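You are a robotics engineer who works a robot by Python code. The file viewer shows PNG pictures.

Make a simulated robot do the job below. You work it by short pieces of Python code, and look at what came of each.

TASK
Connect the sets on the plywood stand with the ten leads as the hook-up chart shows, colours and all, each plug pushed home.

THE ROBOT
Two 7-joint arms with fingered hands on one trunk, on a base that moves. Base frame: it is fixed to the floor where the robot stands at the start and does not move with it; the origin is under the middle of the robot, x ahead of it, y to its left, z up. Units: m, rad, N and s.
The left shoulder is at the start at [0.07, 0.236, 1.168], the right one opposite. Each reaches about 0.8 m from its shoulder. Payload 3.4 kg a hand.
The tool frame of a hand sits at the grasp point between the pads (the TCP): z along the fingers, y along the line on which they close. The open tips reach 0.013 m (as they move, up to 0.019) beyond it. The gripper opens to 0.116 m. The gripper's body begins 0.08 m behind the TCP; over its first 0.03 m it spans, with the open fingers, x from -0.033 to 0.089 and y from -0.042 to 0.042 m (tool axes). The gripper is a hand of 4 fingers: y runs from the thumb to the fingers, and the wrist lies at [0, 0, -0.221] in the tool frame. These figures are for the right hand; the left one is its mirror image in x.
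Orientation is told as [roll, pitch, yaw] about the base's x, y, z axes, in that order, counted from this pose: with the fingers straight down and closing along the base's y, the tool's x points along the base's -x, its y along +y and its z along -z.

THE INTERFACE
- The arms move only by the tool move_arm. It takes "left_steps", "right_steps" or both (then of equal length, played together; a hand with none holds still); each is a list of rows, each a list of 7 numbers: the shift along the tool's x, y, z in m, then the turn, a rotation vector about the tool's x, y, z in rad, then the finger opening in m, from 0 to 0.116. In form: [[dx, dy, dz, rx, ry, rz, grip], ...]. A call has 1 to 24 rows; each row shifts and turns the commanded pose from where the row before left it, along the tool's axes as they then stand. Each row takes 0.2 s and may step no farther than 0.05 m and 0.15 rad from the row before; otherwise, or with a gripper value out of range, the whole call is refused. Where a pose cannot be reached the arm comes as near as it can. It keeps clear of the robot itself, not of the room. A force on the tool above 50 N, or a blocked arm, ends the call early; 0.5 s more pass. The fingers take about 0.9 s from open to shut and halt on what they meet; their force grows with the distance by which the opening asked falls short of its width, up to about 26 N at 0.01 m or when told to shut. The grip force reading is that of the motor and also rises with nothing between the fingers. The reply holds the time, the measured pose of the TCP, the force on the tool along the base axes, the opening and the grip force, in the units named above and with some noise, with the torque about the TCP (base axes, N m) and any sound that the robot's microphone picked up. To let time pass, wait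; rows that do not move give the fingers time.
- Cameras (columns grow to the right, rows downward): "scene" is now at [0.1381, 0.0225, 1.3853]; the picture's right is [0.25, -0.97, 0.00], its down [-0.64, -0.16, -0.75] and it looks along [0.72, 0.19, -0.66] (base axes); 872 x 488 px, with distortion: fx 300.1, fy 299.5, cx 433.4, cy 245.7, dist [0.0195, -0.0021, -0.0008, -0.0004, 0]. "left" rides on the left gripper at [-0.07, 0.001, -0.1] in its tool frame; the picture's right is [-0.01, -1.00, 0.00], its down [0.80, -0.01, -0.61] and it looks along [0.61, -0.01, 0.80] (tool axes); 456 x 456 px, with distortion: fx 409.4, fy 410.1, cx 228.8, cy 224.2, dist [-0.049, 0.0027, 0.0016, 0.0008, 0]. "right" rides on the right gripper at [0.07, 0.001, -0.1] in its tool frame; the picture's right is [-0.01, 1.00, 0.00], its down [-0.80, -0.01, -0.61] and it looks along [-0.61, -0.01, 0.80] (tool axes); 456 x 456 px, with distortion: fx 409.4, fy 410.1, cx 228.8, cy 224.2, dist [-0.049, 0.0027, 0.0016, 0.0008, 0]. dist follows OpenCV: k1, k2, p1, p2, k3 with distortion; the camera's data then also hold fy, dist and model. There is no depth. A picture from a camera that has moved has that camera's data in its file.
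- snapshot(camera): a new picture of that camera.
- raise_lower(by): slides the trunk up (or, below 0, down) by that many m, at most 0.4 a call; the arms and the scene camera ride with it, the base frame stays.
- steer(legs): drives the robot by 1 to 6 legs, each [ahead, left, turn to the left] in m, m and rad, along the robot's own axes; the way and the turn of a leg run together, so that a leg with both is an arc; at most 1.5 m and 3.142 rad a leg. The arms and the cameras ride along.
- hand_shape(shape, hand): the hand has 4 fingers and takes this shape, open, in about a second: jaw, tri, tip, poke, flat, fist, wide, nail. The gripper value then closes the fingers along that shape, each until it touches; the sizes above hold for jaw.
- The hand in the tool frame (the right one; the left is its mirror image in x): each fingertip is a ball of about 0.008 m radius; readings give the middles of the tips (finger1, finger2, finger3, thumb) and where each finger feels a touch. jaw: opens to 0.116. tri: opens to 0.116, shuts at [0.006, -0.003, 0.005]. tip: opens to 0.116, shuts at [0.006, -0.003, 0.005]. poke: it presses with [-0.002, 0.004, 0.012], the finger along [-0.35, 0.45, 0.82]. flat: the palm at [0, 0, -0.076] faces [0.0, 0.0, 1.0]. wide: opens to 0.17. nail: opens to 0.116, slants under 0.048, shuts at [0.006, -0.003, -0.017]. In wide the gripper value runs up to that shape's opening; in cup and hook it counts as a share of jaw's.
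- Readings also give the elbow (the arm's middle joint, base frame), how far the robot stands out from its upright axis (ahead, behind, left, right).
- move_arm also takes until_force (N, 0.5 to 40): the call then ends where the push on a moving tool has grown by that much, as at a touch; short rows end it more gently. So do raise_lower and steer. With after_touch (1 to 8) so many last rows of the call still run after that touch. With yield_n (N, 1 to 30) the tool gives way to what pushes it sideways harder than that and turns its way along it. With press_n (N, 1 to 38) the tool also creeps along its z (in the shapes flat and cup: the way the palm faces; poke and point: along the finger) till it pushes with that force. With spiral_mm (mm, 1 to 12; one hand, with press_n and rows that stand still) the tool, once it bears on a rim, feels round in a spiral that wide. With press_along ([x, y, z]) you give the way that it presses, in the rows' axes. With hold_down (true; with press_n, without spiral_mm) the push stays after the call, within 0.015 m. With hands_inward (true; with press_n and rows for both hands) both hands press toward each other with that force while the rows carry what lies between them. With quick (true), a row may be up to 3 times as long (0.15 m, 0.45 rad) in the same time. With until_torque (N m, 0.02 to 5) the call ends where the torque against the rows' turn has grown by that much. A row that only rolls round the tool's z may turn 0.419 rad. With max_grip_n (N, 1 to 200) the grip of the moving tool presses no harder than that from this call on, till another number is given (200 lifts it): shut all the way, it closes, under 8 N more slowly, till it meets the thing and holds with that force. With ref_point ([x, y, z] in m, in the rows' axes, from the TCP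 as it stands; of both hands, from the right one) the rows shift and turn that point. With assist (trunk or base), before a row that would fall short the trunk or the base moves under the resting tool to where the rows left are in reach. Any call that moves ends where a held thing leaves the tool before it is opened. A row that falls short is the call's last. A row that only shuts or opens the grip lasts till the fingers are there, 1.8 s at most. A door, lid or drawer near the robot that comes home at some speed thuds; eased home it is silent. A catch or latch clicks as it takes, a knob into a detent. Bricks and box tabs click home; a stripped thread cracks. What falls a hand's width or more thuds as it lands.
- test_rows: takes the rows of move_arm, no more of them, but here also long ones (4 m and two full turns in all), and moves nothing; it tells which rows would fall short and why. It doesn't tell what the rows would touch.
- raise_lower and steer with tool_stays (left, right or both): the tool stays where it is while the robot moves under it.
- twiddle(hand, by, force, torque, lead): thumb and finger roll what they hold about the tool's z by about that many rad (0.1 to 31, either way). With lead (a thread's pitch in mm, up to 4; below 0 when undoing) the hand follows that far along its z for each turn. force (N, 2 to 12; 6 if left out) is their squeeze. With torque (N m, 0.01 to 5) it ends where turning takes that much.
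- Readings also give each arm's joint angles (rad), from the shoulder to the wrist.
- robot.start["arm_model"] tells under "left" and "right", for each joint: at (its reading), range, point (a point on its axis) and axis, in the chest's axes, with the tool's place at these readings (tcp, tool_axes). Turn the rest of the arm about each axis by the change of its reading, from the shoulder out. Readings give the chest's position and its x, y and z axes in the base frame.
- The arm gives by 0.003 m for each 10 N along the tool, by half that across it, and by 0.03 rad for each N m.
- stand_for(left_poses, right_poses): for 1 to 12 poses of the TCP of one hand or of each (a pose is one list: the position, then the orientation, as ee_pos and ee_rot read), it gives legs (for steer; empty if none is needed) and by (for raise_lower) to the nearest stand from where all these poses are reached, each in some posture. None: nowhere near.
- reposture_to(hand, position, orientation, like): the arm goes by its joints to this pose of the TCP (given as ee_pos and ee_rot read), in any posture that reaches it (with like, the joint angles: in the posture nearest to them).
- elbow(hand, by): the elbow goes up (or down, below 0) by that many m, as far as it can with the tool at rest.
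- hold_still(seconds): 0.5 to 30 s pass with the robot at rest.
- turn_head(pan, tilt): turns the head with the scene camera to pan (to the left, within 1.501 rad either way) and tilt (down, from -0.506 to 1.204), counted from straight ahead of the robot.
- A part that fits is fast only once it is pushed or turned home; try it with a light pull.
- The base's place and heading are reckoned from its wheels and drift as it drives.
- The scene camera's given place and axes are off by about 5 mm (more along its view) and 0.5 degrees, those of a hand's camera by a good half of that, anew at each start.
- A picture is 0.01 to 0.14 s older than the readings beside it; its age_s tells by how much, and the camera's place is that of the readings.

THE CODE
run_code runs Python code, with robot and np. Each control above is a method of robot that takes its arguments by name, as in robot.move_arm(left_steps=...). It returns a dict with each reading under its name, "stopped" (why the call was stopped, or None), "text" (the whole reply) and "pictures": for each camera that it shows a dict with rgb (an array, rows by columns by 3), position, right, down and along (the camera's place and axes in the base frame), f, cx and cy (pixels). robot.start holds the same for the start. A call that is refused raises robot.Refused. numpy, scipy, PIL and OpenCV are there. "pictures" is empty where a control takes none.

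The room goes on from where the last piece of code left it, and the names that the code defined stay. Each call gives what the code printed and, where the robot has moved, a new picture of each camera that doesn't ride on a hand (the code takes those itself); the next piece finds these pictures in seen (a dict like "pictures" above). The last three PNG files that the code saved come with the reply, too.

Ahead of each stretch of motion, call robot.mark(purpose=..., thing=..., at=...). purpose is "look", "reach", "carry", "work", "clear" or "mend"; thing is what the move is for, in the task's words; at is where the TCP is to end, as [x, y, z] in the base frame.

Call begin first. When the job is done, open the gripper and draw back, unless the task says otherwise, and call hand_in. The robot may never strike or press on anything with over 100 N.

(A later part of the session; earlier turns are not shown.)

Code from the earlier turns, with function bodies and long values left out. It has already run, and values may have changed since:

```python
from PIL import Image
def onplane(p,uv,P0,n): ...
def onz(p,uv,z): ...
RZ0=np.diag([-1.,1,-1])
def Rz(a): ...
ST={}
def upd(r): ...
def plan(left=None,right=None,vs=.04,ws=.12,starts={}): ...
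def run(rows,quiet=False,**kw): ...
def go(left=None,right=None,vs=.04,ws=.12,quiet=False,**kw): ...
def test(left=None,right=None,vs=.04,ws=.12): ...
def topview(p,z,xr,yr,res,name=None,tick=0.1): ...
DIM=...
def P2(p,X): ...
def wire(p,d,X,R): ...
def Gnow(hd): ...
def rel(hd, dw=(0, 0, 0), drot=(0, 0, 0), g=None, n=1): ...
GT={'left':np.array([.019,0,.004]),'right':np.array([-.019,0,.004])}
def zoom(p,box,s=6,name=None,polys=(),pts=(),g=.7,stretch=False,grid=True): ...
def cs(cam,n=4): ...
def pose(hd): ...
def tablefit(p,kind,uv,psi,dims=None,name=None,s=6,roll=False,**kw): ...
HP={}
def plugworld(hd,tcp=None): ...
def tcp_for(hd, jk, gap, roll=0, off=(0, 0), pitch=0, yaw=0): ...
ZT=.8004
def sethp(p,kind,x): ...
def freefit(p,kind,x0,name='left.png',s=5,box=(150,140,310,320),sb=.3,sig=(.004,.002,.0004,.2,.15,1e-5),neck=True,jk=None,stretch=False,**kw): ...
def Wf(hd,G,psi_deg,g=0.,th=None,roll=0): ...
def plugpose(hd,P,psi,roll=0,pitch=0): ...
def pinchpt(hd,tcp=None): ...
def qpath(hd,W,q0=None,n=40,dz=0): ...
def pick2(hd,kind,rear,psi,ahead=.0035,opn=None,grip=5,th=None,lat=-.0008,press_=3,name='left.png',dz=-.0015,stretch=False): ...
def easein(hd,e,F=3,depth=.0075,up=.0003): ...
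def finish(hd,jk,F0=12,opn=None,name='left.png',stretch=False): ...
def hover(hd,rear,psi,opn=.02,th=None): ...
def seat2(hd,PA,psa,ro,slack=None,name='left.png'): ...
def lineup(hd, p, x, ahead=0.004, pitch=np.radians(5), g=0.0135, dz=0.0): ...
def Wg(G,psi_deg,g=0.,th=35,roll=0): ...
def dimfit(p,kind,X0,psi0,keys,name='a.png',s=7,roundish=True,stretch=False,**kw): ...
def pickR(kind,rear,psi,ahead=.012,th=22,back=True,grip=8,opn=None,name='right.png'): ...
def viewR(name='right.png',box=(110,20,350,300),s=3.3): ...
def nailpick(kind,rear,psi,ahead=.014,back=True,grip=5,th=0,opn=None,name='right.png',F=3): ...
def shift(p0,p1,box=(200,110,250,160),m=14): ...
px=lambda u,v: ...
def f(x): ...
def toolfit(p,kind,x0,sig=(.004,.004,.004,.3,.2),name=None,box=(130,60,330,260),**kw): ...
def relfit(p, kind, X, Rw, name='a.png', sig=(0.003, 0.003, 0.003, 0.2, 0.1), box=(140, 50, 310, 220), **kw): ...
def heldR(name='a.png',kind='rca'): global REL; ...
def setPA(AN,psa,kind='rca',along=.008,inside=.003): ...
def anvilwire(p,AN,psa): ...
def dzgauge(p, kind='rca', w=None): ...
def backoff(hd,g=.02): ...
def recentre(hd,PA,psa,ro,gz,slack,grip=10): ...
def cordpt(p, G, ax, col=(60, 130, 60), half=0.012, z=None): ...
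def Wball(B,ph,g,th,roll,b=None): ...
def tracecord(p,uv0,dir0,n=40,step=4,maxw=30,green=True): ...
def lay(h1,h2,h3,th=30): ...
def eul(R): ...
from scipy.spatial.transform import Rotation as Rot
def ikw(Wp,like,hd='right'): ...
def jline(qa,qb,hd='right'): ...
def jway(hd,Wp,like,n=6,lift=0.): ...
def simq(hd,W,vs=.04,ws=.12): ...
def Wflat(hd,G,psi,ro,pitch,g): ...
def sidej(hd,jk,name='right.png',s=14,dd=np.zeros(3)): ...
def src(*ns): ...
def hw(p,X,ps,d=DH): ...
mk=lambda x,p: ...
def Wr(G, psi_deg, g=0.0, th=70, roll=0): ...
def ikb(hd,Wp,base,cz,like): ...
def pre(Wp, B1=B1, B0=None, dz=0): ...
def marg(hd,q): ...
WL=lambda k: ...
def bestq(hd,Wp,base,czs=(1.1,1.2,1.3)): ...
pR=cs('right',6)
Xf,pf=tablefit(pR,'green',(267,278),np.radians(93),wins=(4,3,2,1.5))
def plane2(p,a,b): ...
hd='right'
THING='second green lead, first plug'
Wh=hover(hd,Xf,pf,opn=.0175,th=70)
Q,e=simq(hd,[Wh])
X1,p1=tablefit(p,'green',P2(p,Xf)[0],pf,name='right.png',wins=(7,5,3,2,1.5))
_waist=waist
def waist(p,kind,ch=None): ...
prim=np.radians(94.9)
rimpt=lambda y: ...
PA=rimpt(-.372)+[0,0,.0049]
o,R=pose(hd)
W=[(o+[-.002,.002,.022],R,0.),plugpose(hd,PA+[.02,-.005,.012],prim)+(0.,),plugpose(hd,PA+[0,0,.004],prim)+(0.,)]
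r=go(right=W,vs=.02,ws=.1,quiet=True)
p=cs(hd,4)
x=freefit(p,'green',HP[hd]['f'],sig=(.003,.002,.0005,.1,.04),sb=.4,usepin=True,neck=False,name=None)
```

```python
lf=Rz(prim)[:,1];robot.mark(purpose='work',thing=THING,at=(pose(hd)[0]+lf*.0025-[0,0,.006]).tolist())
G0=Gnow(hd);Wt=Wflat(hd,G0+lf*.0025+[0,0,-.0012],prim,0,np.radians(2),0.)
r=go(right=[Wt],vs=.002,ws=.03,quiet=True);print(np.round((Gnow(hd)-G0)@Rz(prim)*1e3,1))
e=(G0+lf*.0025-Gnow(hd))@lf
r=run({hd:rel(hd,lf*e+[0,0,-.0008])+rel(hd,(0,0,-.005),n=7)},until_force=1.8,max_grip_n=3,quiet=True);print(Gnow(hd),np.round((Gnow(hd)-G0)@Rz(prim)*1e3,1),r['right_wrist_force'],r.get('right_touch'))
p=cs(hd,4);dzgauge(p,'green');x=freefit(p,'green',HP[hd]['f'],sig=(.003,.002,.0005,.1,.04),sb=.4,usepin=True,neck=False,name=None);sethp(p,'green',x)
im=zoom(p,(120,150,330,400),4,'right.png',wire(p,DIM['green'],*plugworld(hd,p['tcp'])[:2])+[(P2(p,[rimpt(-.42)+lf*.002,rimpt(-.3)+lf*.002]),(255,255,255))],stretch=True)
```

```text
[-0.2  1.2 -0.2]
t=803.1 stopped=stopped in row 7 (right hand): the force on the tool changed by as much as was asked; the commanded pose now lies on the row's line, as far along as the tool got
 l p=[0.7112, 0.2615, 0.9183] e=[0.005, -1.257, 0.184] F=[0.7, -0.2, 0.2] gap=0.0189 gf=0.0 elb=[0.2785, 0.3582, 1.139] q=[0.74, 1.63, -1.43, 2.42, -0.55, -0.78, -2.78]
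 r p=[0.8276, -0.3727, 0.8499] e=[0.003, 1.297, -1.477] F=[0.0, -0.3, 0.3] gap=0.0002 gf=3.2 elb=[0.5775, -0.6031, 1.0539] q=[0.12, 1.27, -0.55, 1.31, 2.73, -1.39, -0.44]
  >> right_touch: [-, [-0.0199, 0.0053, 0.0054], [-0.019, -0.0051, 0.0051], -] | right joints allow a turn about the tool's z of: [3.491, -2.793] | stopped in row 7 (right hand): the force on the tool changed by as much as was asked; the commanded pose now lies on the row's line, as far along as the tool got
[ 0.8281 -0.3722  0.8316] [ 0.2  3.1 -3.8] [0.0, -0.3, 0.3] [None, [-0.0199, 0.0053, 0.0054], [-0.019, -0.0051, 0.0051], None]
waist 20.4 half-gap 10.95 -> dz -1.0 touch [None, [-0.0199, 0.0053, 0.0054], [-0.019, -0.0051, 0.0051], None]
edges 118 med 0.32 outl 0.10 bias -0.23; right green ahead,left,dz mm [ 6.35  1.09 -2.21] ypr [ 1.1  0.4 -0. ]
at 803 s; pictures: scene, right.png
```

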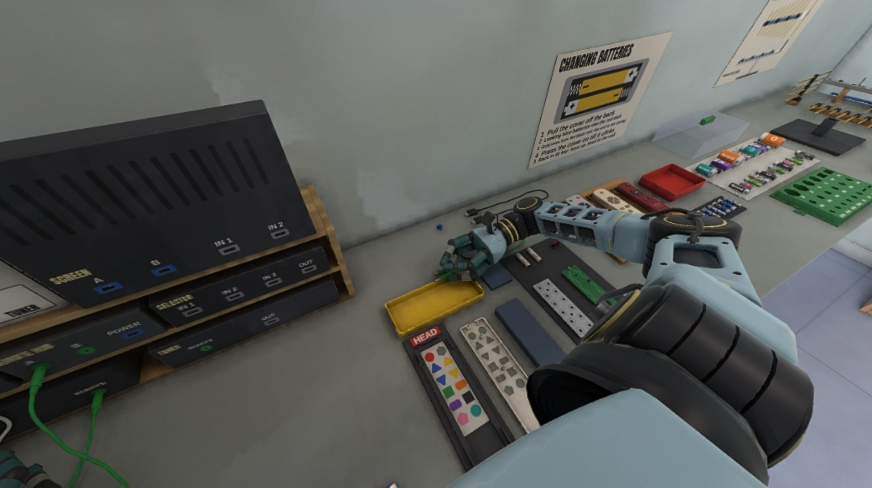

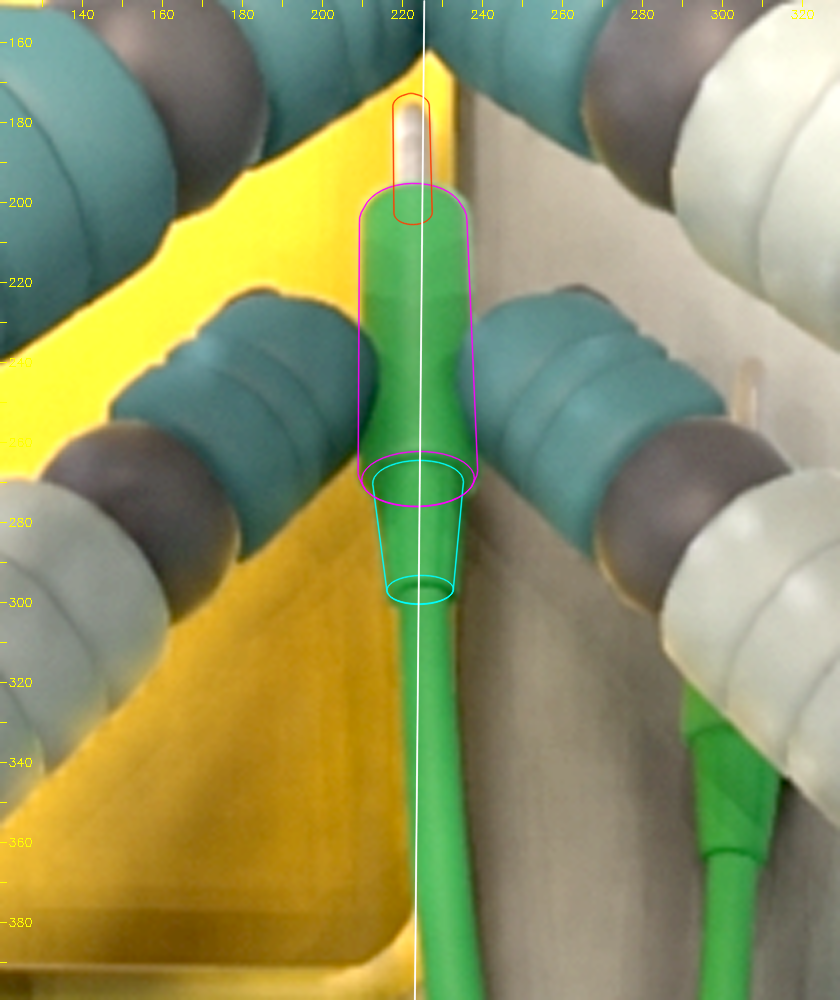

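```python
G0=Gnow(hd)
r=run({hd:rel(hd,-lf*.0008)+rel(hd,(0,0,-.0026),n=4)+rel(hd,(0,0,0))},until_force=8,max_grip_n=2.5,quiet=True);print(Gnow(hd),np.round((Gnow(hd)-G0)@Rz(prim)*1e3,1),r['right_wrist_force'],r.get('right_touch'))
p=cs(hd,4);dzgauge(p,'green');x=freefit(p,'green',[.005,.001,0,0,np.radians(2)],sig=(.003,.002,.0005,.1,.03),sb=.4,usepin=True,neck=False,name='right.png');sethp(p,'green',x)
```

```text
[ 0.8288 -0.3715  0.8298] [ 0.7 -0.5 -1.8] [0.4, -1.4, 2.9] [None, [-0.0196, 0.0047, 0.0066], [-0.0196, -0.0057, 0.0069], None]
waist 22.4 half-gap 10.40 -> dz 1.1 touch [None, [-0.0196, 0.0047, 0.0066], [-0.0196, -0.0057, 0.0069], None]
edges 109 med 0.28 outl 0.10 bias -0.28; right green ahead,left,dz mm [ 6.66  1.22 -0.12] ypr [1.8 1.7 0. ]
at 805 s; pictures: scene, right.png
```

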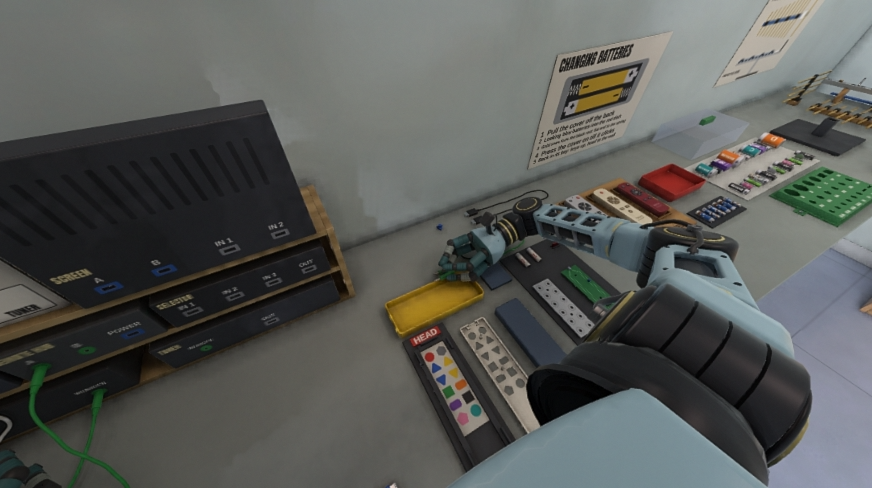

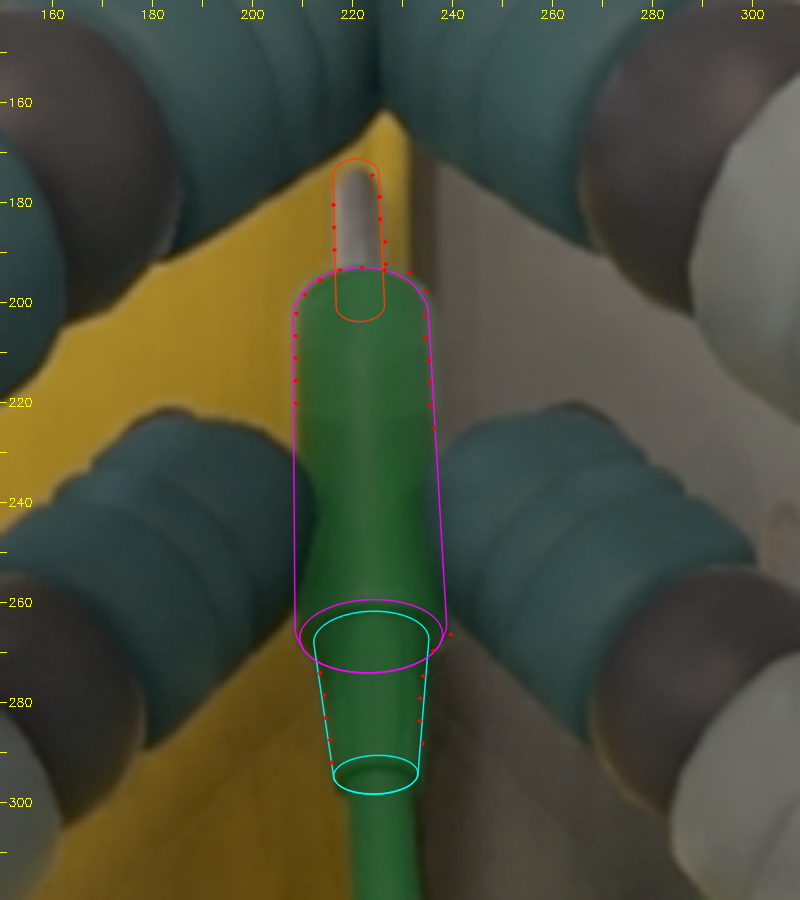

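```python
r=run({hd:[[0,0,0,0,0,0,0.]]*2},max_grip_n=11,quiet=True);print(Gnow(hd),r['right_wrist_force'],r['right_gripper_force'])
p=cs(hd,4);dzgauge(p,'green');x=freefit(p,'green',HP[hd]['f'],sig=(.003,.002,.0003,.1,.02),sb=.4,usepin=True,neck=False,name='right.png');sethp(p,'green',x)
jk='tuRem';RO=np.radians(0)
WW=lambda x,y,z,h,th,ro=0:Wf(hd,[x,y,z],h,0.,th,ro)
WA=[WW(.845,-.37,.87,95,74),WW(.87,-.35,1.0,92,78),WW(.875,-.33,1.18,85,88),WW(.875,-.325,1.37,80,95)]
WB=[WW(.79,-.22,1.375,78,95),WW(.77,-.05,1.37,75,95)]
WC=[WW(.77,-.05,1.32,75,92),WW(.70,.03,1.21,75,85),WW(.69,.10,1.07,58,78),WW(.735,.125,.93,28,74),tcp_for(hd,jk,.02,off=(0,.012))+(0.,)]
qpath(hd,WA+WB+WC);r=test(right=WA);r=test(right=WA+WB)
```

```text
[ 0.8286 -0.3711  0.8298] [0.0, 0.7, 3.9] 11.0
waist 18.2 half-gap 10.10 -> dz -0.2 touch [None, [-0.0196, 0.0049, 0.0045], [-0.0187, -0.0048, 0.0059], None]
edges 108 med 0.29 outl 0.09 bias -0.28; right green ahead,left,dz mm [ 6.94  1.14 -0.17] ypr [2.  1.8 0. ]
[ 0.83 -0.37  0.85] [ 0.05  1.19 -0.39  1.29  2.61 -1.41 -0.38] 0.0001 [ 0.57 -0.6   1.03]
[ 0.86 -0.36  0.97] [ 0.15  1.34 -0.29  1.44  2.72 -1.38 -0.13] 0.0000 [ 0.58 -0.61  1.08]
[ 0.87 -0.34  1.12] [-0.09  1.44  0.19  1.61  2.86 -1.26  0.15] 0.0001 [ 0.57 -0.62  1.11]
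[ 0.87 -0.33  1.28] [ 0.62  1.46 -0.13  1.6   2.83 -1.17  0.54] 0.0000 [ 0.59 -0.61  1.13]
[ 0.87 -0.33  1.39] [ 1.23  1.24 -0.32  1.5   2.5  -1.19  0.95] 0.0000 [ 0.64 -0.58  1.14]
[ 0.78 -0.19  1.39] [ 1.33  1.26 -0.46  2.03  2.24 -0.73  1.4 ] 0.0001 [ 0.63 -0.58  1.15]
[ 0.77 -0.06  1.39] [ 1.69  0.92 -0.9   2.08  1.5  -0.6   2.03] 0.0000 [ 0.7  -0.51  1.18]
[ 0.72 -0.    1.26] [ 1.55  0.86 -1.04  2.36  0.99 -0.67  2.45] 0.0001 [ 0.71 -0.49  1.16]
[0.69 0.08 1.14] [ 1.38  0.42 -1.31  2.34  0.32 -1.12  2.78] 0.0000 [ 0.74 -0.38  1.1 ]
[0.71 0.12 1.02] [ 1.19  0.08 -1.59  2.04 -0.1  -1.5   3.  ] 0.0000 [ 0.71 -0.29  1.04]
[0.76 0.12 0.91] [ 0.76 -0.17 -1.49  1.52 -0.54 -1.59  3.  ] 0.0001 [ 0.63 -0.24  0.95]
[0.8  0.09 0.87] [ 0.44 -0.34 -1.17  1.2  -0.99 -1.48  3.  ] 0.0001 [ 0.55 -0.22  0.92]
15 rows: every row is in reach
right fingertips at the last pose, as now bent (base frame): [[0.884, -0.33, 1.406], [0.888, -0.326, 1.369], [0.868, -0.323, 1.369], [0.874, -0.328, 1.405]]
24 rows: every row is in reach
right fingertips at the last pose, as now bent (base frame): [[0.779, -0.056, 1.406], [0.783, -0.052, 1.368], [0.764, -0.047, 1.368], [0.769, -0.053, 1.405]]
at 809 s; pictures: scene, right.png
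```

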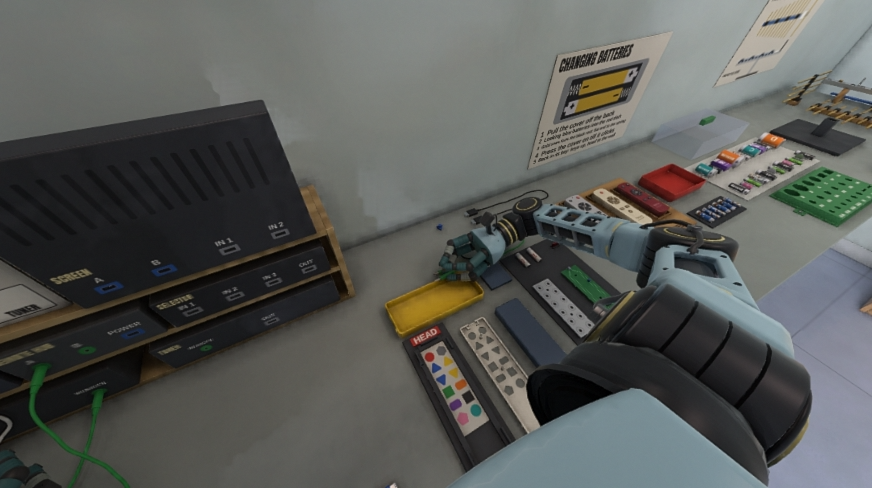

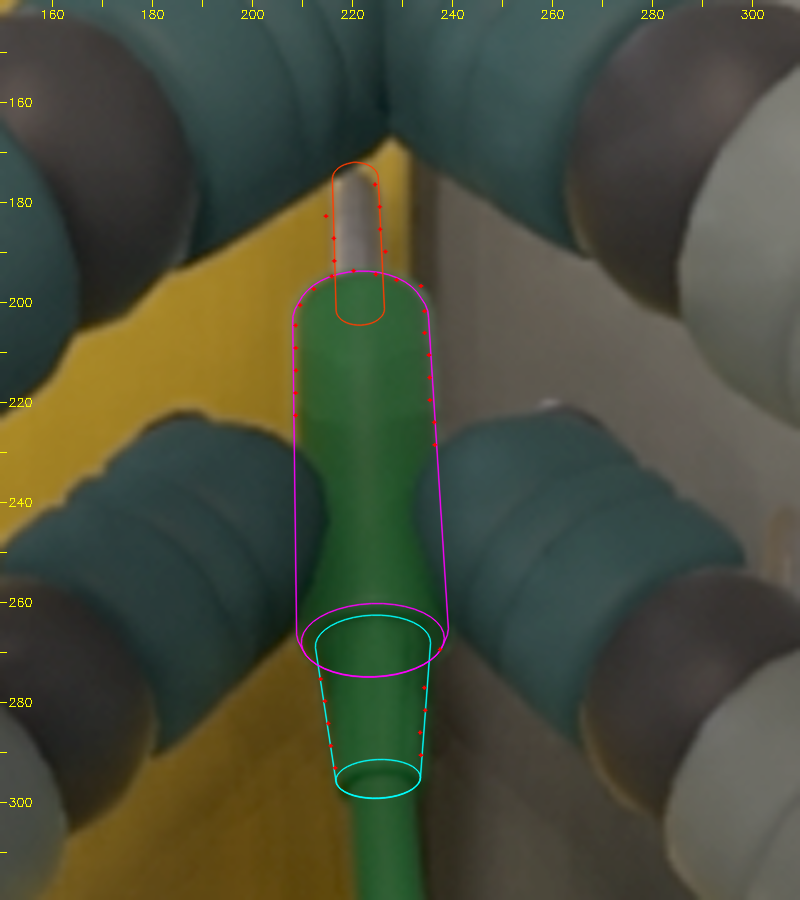

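```python
robot.mark(purpose='carry',thing=THING,at=WA[2][0].tolist())
r=go(right=WA[:3],vs=.035,ws=.1)
p=cs(hd,3);dzgauge(p,'green');zoom(p,(0,0,456,456),2,'right.png')
S=cs('scene',6);zoom(S,(340,100,620,360),3.8,'a.png')
```

```text
t=812.4 stopped=None
 l p=[0.7118, 0.2614, 0.9188] e=[0.005, -1.257, 0.184] F=[-0.6, 0.2, 0.6] gap=0.0189 gf=0.0 elb=[0.2772, 0.3567, 1.1377] q=[0.74, 1.63, -1.43, 2.42, -0.55, -0.78, -2.78]
 r p=[0.8743, -0.336, 1.197] e=[-0.221, 1.532, -1.882] F=[0.1, -0.1, 0.1] gap=0.0002 gf=10.9 elb=[0.5951, -0.5897, 1.0474] q=[0.28, 1.14, 0.31, 1.67, 2.48, -1.33, 0.63]
  >> right_touch: [-, [-0.0193, 0.0054, 0.0043], [-0.0184, -0.005, 0.0047], -] | right joints allow a turn about the tool's z of: [2.618, -4.014]
waist 16.4 half-gap 10.10 -> dz -1.0 touch [None, [-0.0193, 0.0054, 0.0043], [-0.0184, -0.005, 0.0047], None]
at 813 s; pictures: scene, right.png, a.png
```

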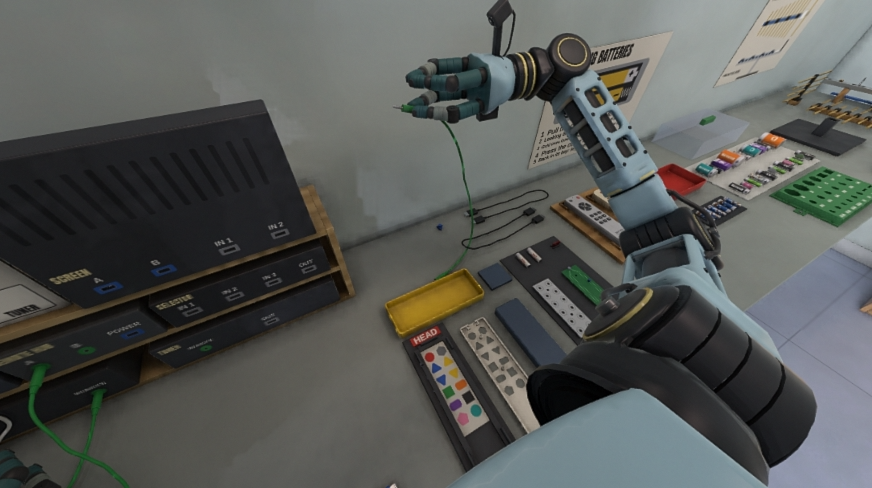

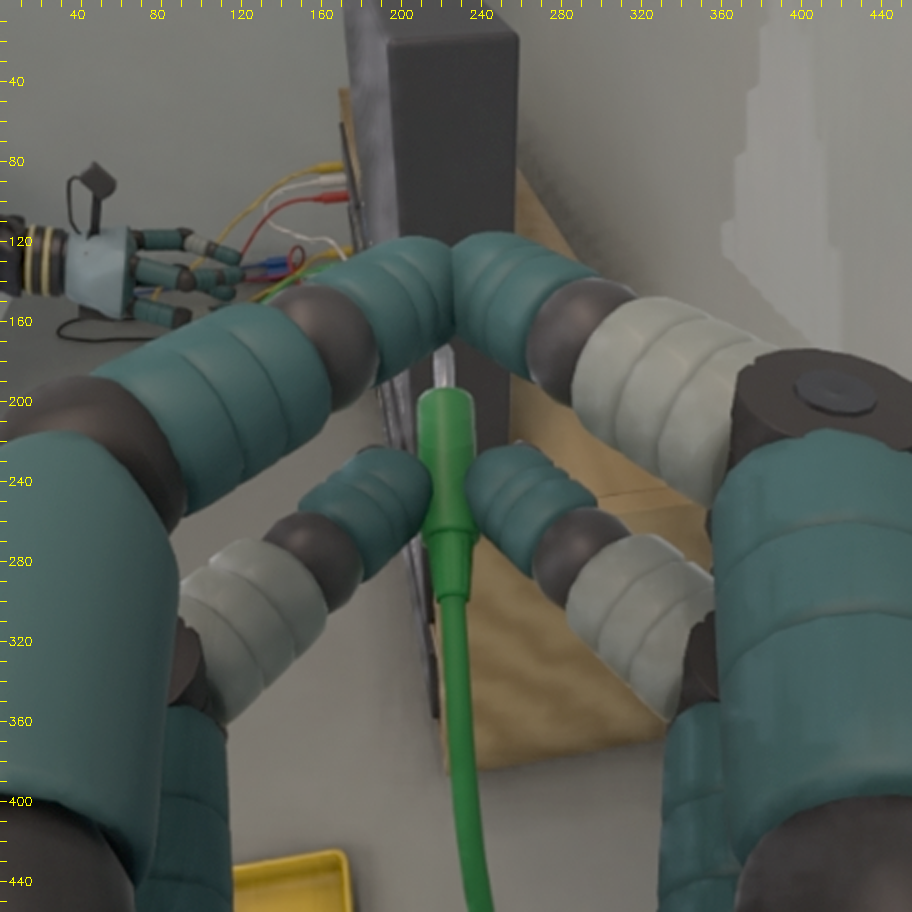

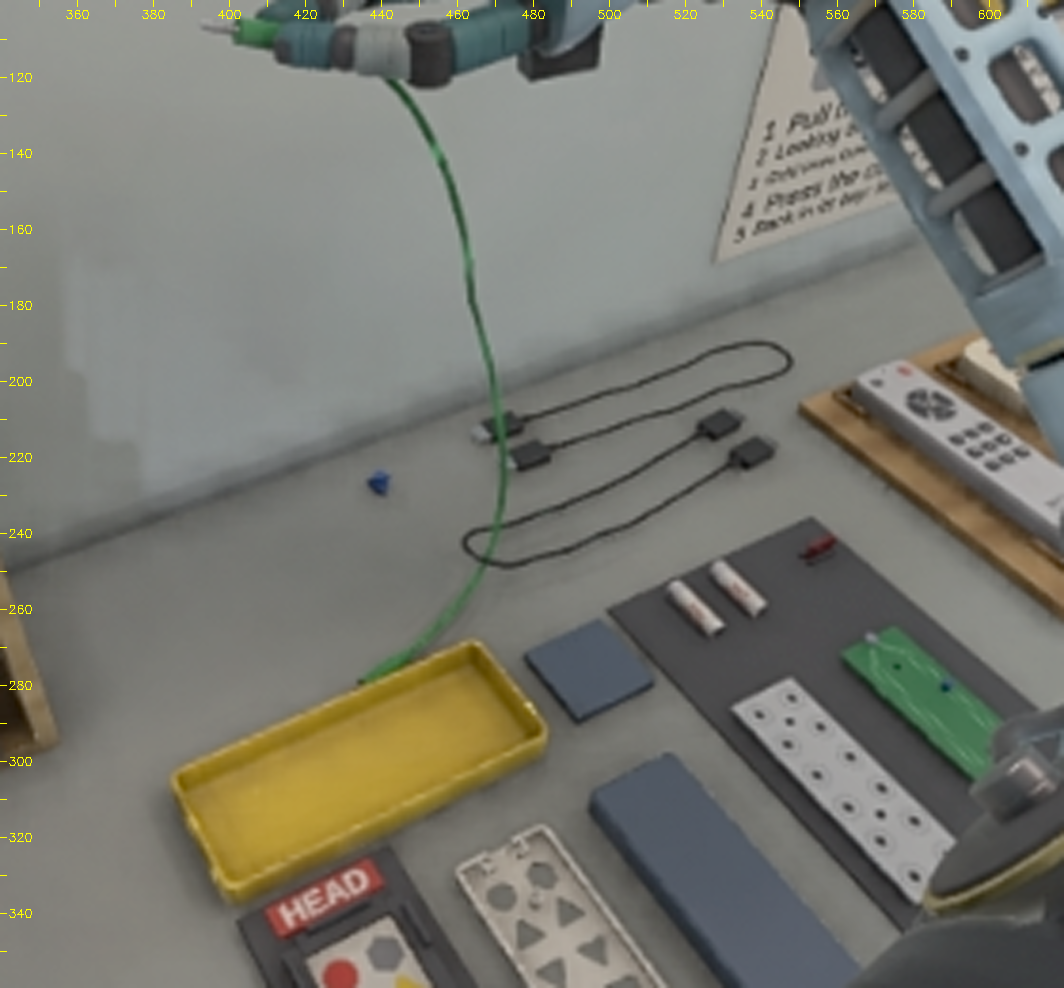

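```python
W=[WW(.872,-.32,1.30,82,93),WW(.86,-.31,1.375,80,95)]+WB
r=test(right=W,vs=.03,ws=.1)
if 'every row' in r['text']:
    robot.mark(purpose='carry',thing=THING,at=W[-1][0].tolist())
    r=go(right=W,vs=.03,ws=.1,max_grip_n=7)
    p=cs(hd,2);dzgauge(p,'green');zoom(p,(130,140,320,330),4,'right.png')
```

```text
18 rows: every row is in reach
right fingertips at the last pose, as now bent (base frame): [[0.777, -0.054, 1.407], [0.782, -0.051, 1.369], [0.763, -0.046, 1.369], [0.767, -0.052, 1.406]]
t=817.3 stopped=None
 l p=[0.7114, 0.262, 0.9187] e=[0.004, -1.259, 0.186] F=[0.7, 0.9, 0.4] gap=0.0189 gf=0.1 elb=[0.2802, 0.3564, 1.1377] q=[0.74, 1.62, -1.44, 2.41, -0.56, -0.78, -2.78]
 r p=[0.7678, -0.0536, 1.3874] e=[3.096, 1.485, 1.266] F=[0.6, 0.1, -0.5] gap=0.0002 gf=7.0 elb=[0.7111, -0.4969, 1.1686] q=[1.58, 0.87, -0.77, 2.1, 1.44, -0.67, 2.04]
  >> right_touch: [-, [-0.02, 0.005, 0.0061], [-0.0203, -0.0053, 0.0059], -] | right joints allow a turn about the tool's z of: [1.047, -5.061]
waist 14.4 half-gap 10.10 -> dz -2.2 touch [None, [-0.02, 0.005, 0.0061], [-0.0203, -0.0053, 0.0059], None]
at 818 s; pictures: scene, right.png
```

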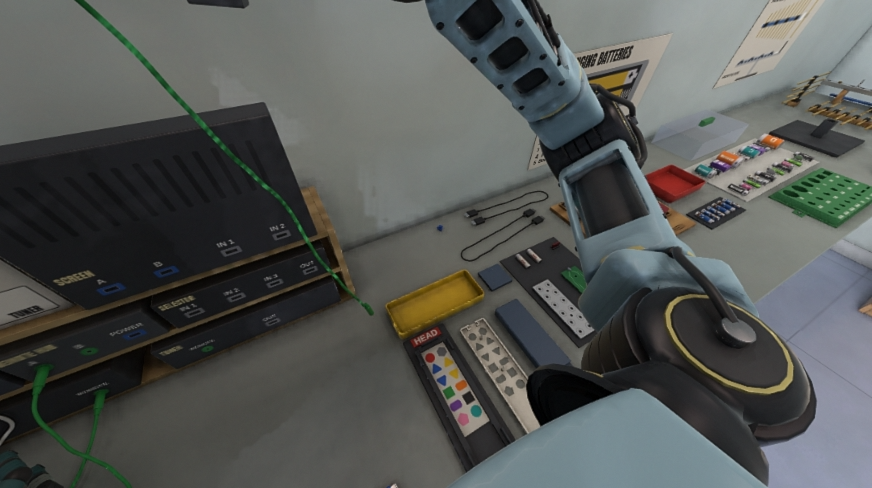

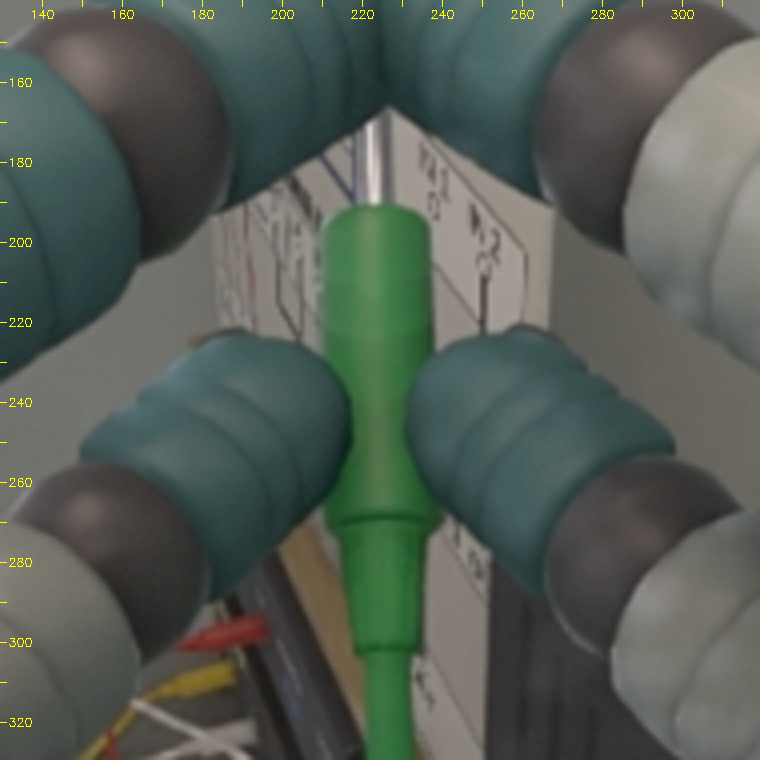

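```python
W=[WW(.775,-.005,1.33,75,92),WW(.705,.06,1.21,72,85),WW(.68,.115,1.07,60,78),WW(.695,.11,.92,40,72),WW(.72,.085,.835,30,68),WW(.722,.083,.812,30,68)]
rows,SS=plan(right=W,vs=.036,ws=.12);print(len(rows['right']))
r=test(right=W,vs=.036,ws=.12)
if 'every row' in r['text']:
    robot.mark(purpose='carry',thing=THING,at=W[-1][0].tolist())
    r=go(right=W,vs=.036,ws=.12,max_grip_n=4.5)
    p=cs(hd,2);dzgauge(p,'green');zoom(p,(0,0,456,456),2,'right.png')
```

```text
19
19 rows: every row is in reach
right fingertips at the last pose, as now bent (base frame): [[0.741, 0.084, 0.849], [0.728, 0.077, 0.813], [0.722, 0.088, 0.813], [0.735, 0.094, 0.848]]
t=824.1 stopped=None
 l p=[0.7112, 0.2609, 0.9172] e=[0.004, -1.257, 0.188] F=[-0.2, -0.5, 0.5] gap=0.0189 gf=0.1 elb=[0.2802, 0.3584, 1.1364] q=[0.75, 1.63, -1.44, 2.42, -0.55, -0.78, -2.79]
 r p=[0.7259, 0.0849, 0.8337] e=[-0.013, 1.188, -2.631] F=[-1.4, -0.2, -0.2] gap=0.0002 gf=4.5 elb=[0.5509, -0.3243, 0.8803] q=[0.29, 0.04, -1.28, 1.73, -0.77, -1.21, 2.76]
  >> right joints allow a turn about the tool's z of: [0.349, -6.283]
waist 8.7 half-gap 6.35 -> dz 1.6 touch [None, [-0.02, 0.005, 0.0061], [-0.0203, -0.0053, 0.0059], None]
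at 824 s; pictures: scene, right.png
```

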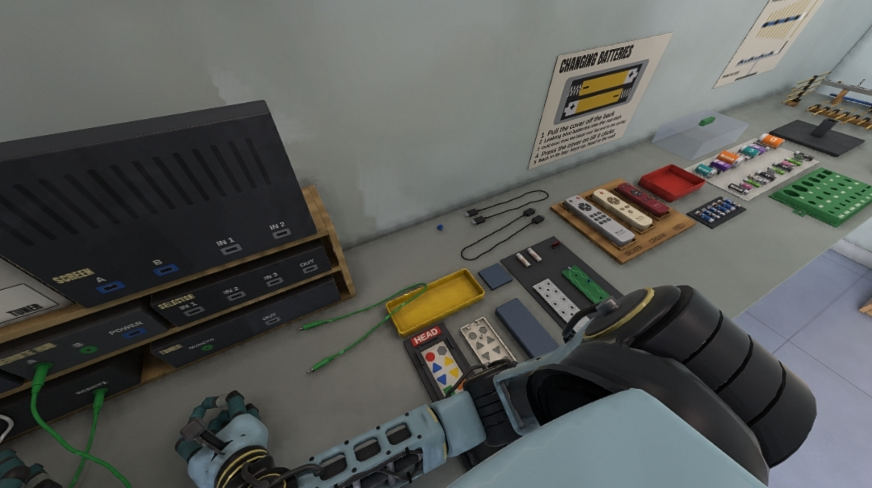

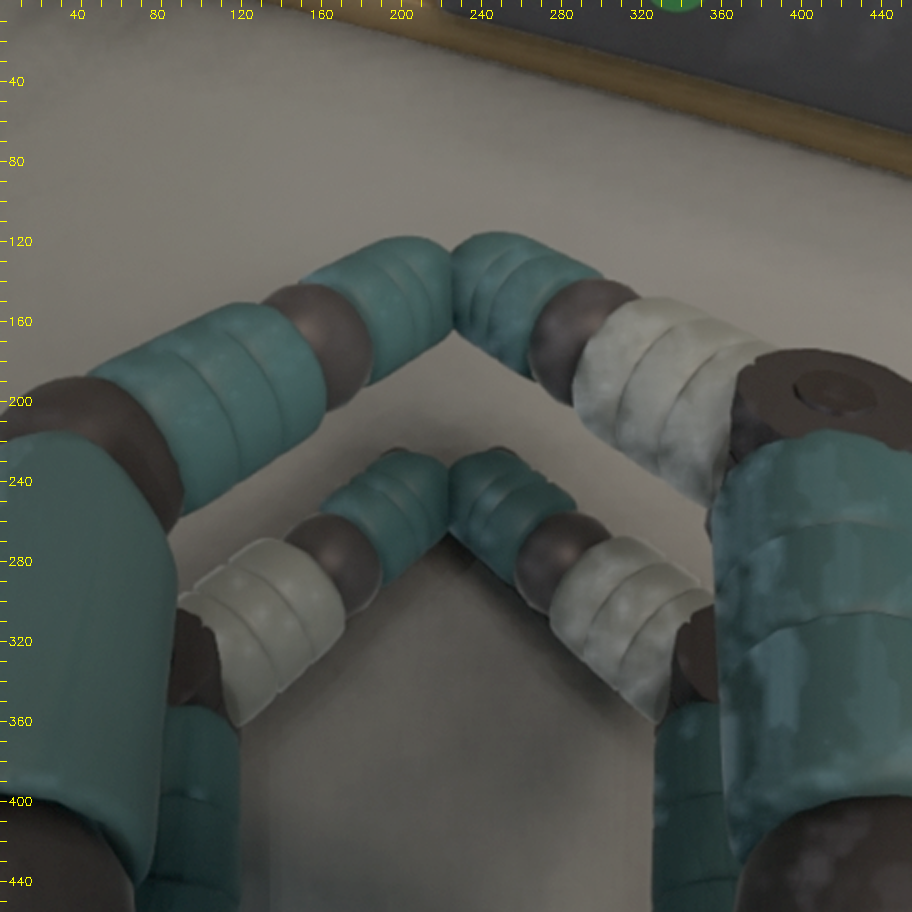

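```python
HP.pop(hd,None);ST['right_touch']=None
S2=cs('scene',12);topview(S2,ZT+.004,(.45,1.06),(-.8,.12),.0007,'a.png',tick=.05)
d=np.abs(S2['rgb'].astype(int)-S['rgb'].astype(int)).sum(2);Image.fromarray(np.clip(d*2,0,255).astype(np.uint8)[180:420,280:680].repeat(3,0).repeat(3,1)).save('b.png')
print(r.get('heard'))
```

```text
None
at 824 s; pictures: a.png, b.png
```

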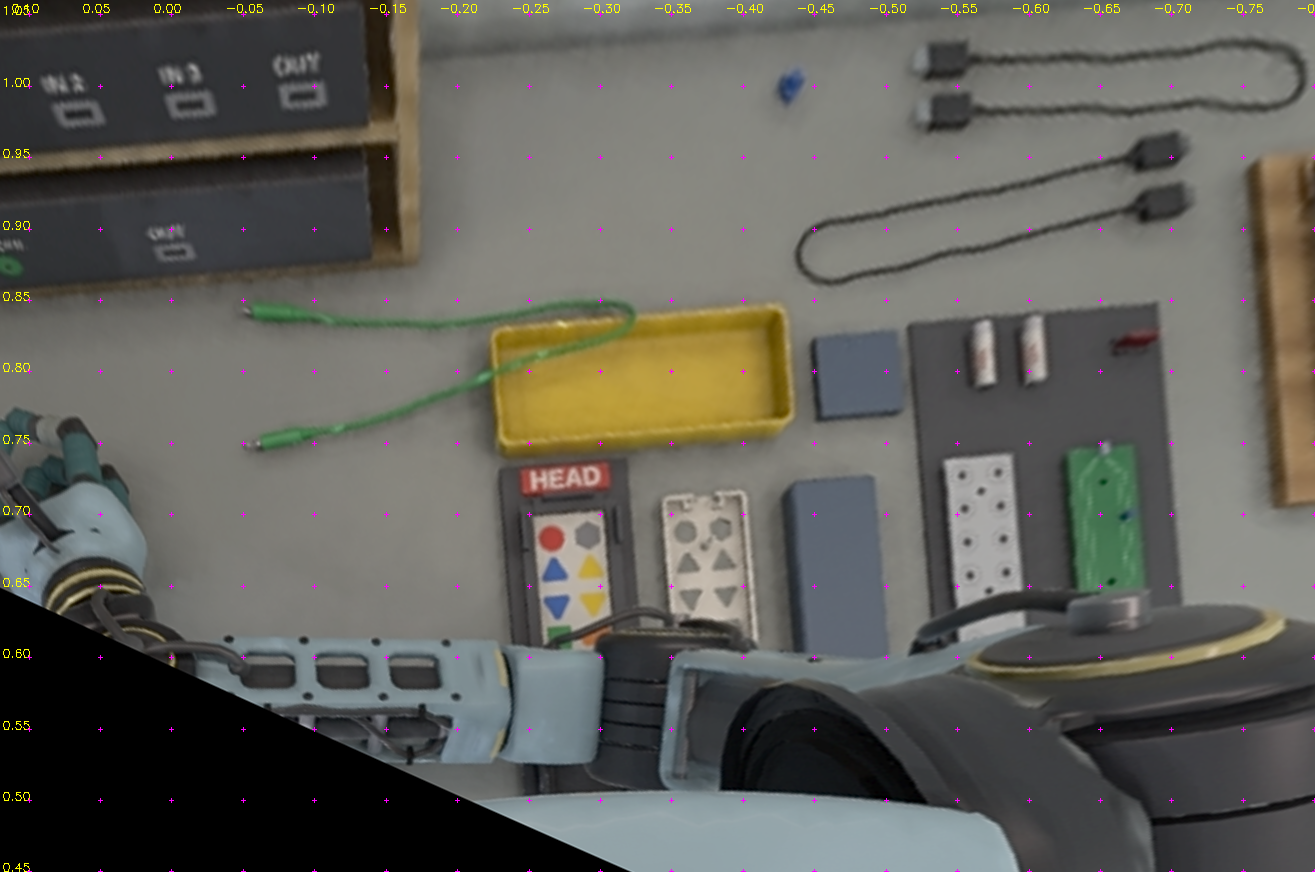

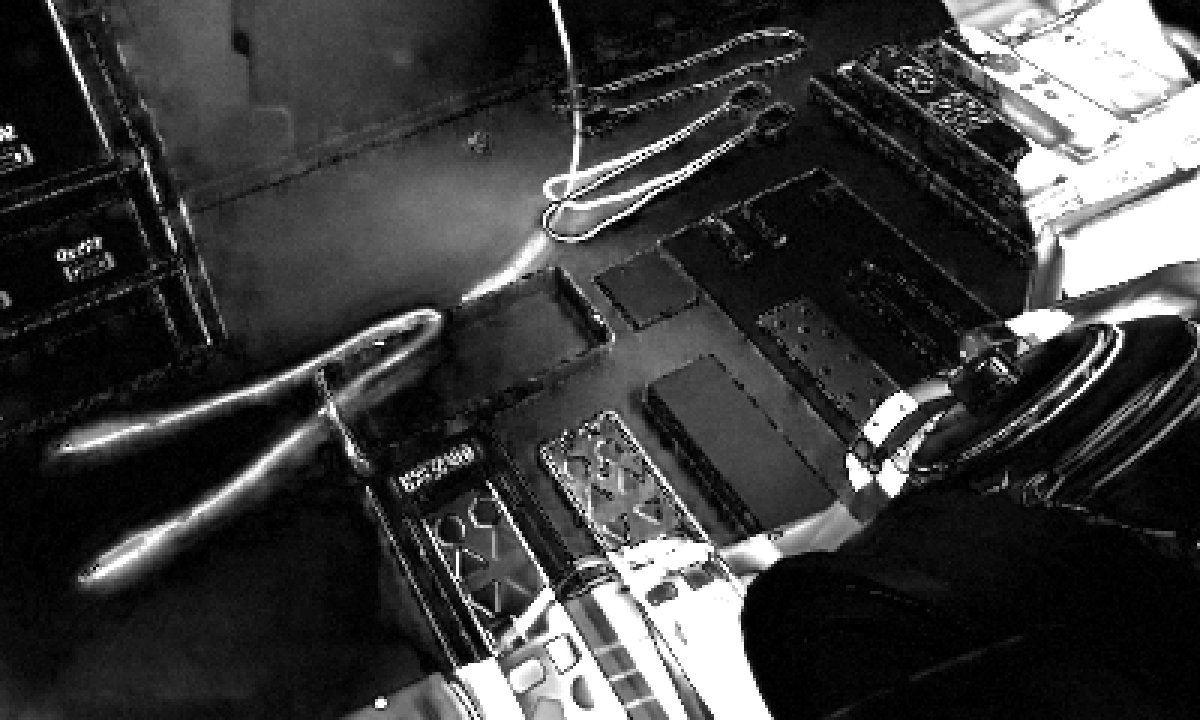

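```python
o=np.array([.8743,-.336,1.197]);R=Rot.from_euler('xyz',[-.221,1.532,-1.882]).as_matrix()@RZ0
print(np.round(R,2))
for uv,nm in[((477,109),'blk front top'),((478,120),'blk front bot'),((497,117.5),'blk rear bot'),((497,107),'blk rear top'),((447,122),'knuckle'),((470,118),'link'),((413,115),'tip')]:
    out=[]
    for y in(-.045,-.02,0):
        X=onplane(S,uv,o+R[:,1]*y,R[:,1]);out.append(np.round(R.T@(X-o)*1e3,0))
    print(nm,out)
zoom(S,(390,0,600,135),5,'a.png')
Xn,pn=tablefit(S2,'green',P2(S2,[.756,-.09,ZT+.005])[0],np.radians(102),wins=(2,1.5,1.5))
Xf,pf=tablefit(S2,'green',P2(S2,[.838,-.085,ZT+.005])[0],np.radians(84),wins=(2,1.5,1.5))
print(onz(S2,(393,318),.825),onz(S2,(387,305),.825),onz(S2,(399,332),.825))
```

```text
[[ 0.01  1.    0.09]
 [ 0.04 -0.09  1.  ]
 [ 1.   -0.01 -0.04]]
blk front top [array([-13., -45., -70.]), array([-25., -20., -82.]), array([-34.,  -0., -92.])]
blk front bot [array([-29., -45., -73.]), array([-42., -20., -85.]), array([-52.,   0., -95.])]
blk rear bot [array([ -31.,  -45., -103.]), array([ -44.,  -20., -117.]), array([ -54.,    0., -128.])]
blk rear top [array([ -16.,  -45., -101.]), array([ -28.,  -20., -115.]), array([ -37.,    0., -126.])]
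knuckle [array([-23., -45., -27.]), array([-35., -20., -36.]), array([-45.,   0., -43.])]
link [array([-24., -45., -60.]), array([-36., -20., -72.]), array([-46.,   0., -81.])]
tip [array([ -5., -45.,  20.]), array([-16., -20.,  14.]), array([-25.,   0.,   9.])]
edges 31 med 0.13 outl 0.00 bias 0.32; green rear [ 0.7553 -0.0907  0.8053] psi 101.5
edges 23 med 0.25 outl 0.09 bias -0.00; green rear [ 0.8375 -0.0829  0.8053] psi 81.6
[ 0.7764 -0.2267  0.825 ] [ 0.81   -0.2251  0.825 ] [ 0.7431 -0.2275  0.825 ]
at 824 s; pictures: a.png
```

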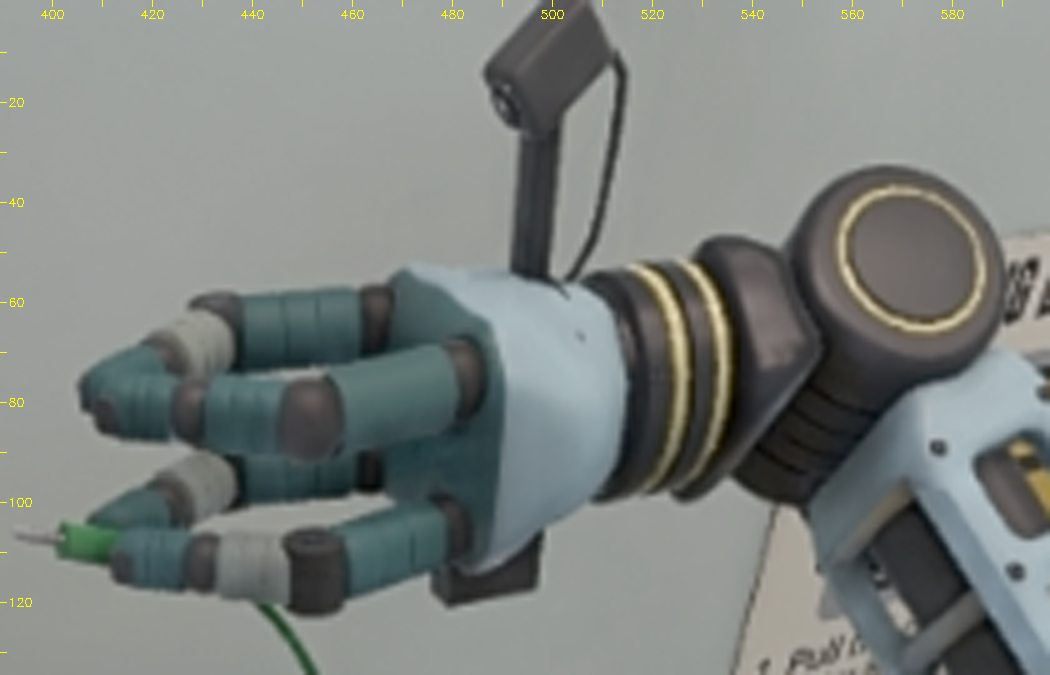

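```python
robot.mark(purpose='mend',thing=THING,at=hover(hd,Xn,pn,.0175,70)[0].tolist())
r=upd(robot.raise_lower(by=.06))
Wh=hover(hd,Xn,pn,opn=.0175,th=68)
W=[Wf(hd,[.73,.0,.885],62,.0175,66),Wf(hd,[.752,-.08,.86],95,.0175,66),Wh]
qpath(hd,W);r=test(right=W,vs=.035,ws=.13)
WD=[WW(.74,-.08,.818,101,68),WW(.67,-.05,.82,92,66),WW(.645,.0,.82,60,66),WW(.70,.04,.818,28,66),WW(.755,.055,.809,15,68)]
Q,e=simq(hd,W+WD);print(np.round(Q[len(Q)//2::3],2),e)
b=np.array(ST['robot x, y, heading']);cz=ST['chest position'][2]
for h in(15,30,45,60): print(h,bestq('left',Wf('left',[.755,.055,.808],h,th=70),b,(cz,)))
```

```text
[0.73 0.09 0.9 ] [ 0.3   0.03 -1.27  1.71 -0.77 -1.2   2.76] 0.0000 [ 0.55 -0.32  0.95]
[0.73 0.03 0.9 ] [ 0.39  0.51 -1.24  2.09 -0.33 -0.85  2.53] 0.0000 [ 0.6  -0.44  0.98]
[ 0.74 -0.04  0.9 ] [ 0.84  0.94 -1.54  2.08  0.29 -0.2   2.23] 0.0000 [ 0.66 -0.52  1.08]
[ 0.76 -0.1   0.85] [ 1.41  0.82 -2.28  1.67  0.38  0.58  2.22] 0.0000 [ 0.71 -0.49  1.16]
11 rows: every row is in reach
right fingertips at the last pose, as now bent (base frame): [[0.759, -0.086, 0.865], [0.761, -0.1, 0.829], [0.749, -0.102, 0.829], [0.748, -0.088, 0.864]]
[[ 1.18  0.86 -2.07  1.87  0.51  0.25  1.98]
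 [ 0.12  0.75 -1.09  2.08  0.29 -0.3   1.73]
 [-0.38  0.29 -0.8   2.06 -0.29 -0.46  1.79]
 [-0.65 -0.28 -0.64  1.87 -0.85 -0.33  1.88]
 [-0.34 -0.4  -0.68  1.5  -1.55 -0.66  2.75]] 0.00015777756606600248
15 (np.float64(0.0), 1.2047, array([ 0.4596,  0.6311, -1.4923,  1.9155, -0.7437, -1.2945, -3.002 ]))
30 (np.float64(0.0), 1.2047, array([ 0.417 ,  0.4386, -1.4323,  1.794 , -0.741 , -1.5512, -3.002 ]))
45 (np.float64(0.0), 1.2047, array([ 0.3539,  0.2312, -1.3095,  1.6161, -0.7981, -1.7258, -3.002 ]))
60 (np.float64(0.054881888362580344), 1.2047, array([ 0.3548,  0.0275, -1.2036,  1.3861, -0.8354, -1.8702, -2.9471]))
at 825 s; pictures: scene
```

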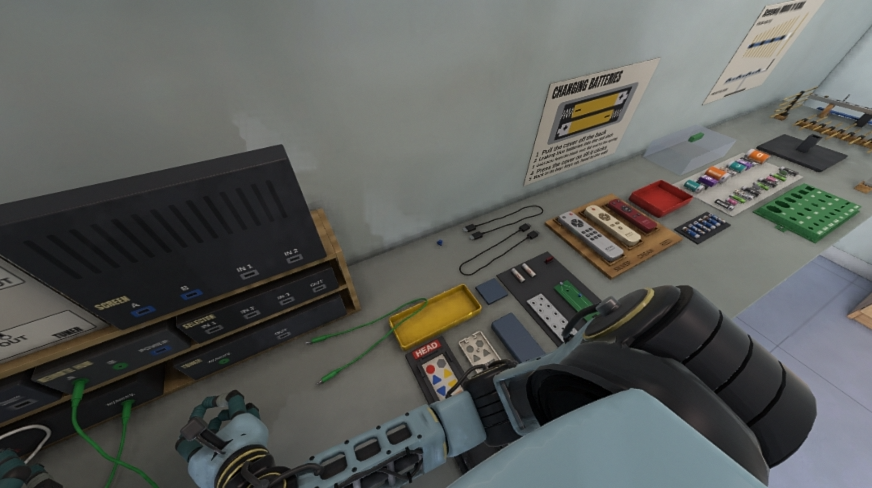

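```python
r=go(right=W,vs=.035,ws=.13)
p=cs(hd,4);X1,p1=tablefit(p,'green',P2(p,Xn)[0],pn,name='right.png',wins=(9,7,5,3,2,1.5))
zoom(p,(0,0,456,456),2,'a.png')
```

```text
t=829.1 stopped=None
 l p=[0.7108, 0.2622, 0.978] e=[0.003, -1.255, 0.185] F=[0.2, 0.8, 0.1] gap=0.0189 gf=0.0 elb=[0.2745, 0.3581, 1.2006] q=[0.73, 1.63, -1.42, 2.42, -0.55, -0.78, -2.78]
 r p=[0.7563, -0.0995, 0.8486] e=[0.002, 1.189, -1.375] F=[-0.5, -0.3, 0.1] gap=0.0182 gf=0.0 elb=[0.7049, -0.4975, 1.1446] q=[1.36, 0.87, -2.2, 1.69, 0.27, 0.56, 2.29]
  >> right joints allow a turn about the tool's z of: [1.047, -6.109]
edges 121 med 0.18 outl 0.02 bias -0.04; green rear [ 0.7555 -0.0888  0.8053] psi 101.8
at 829 s; pictures: scene, right.png, a.png
```

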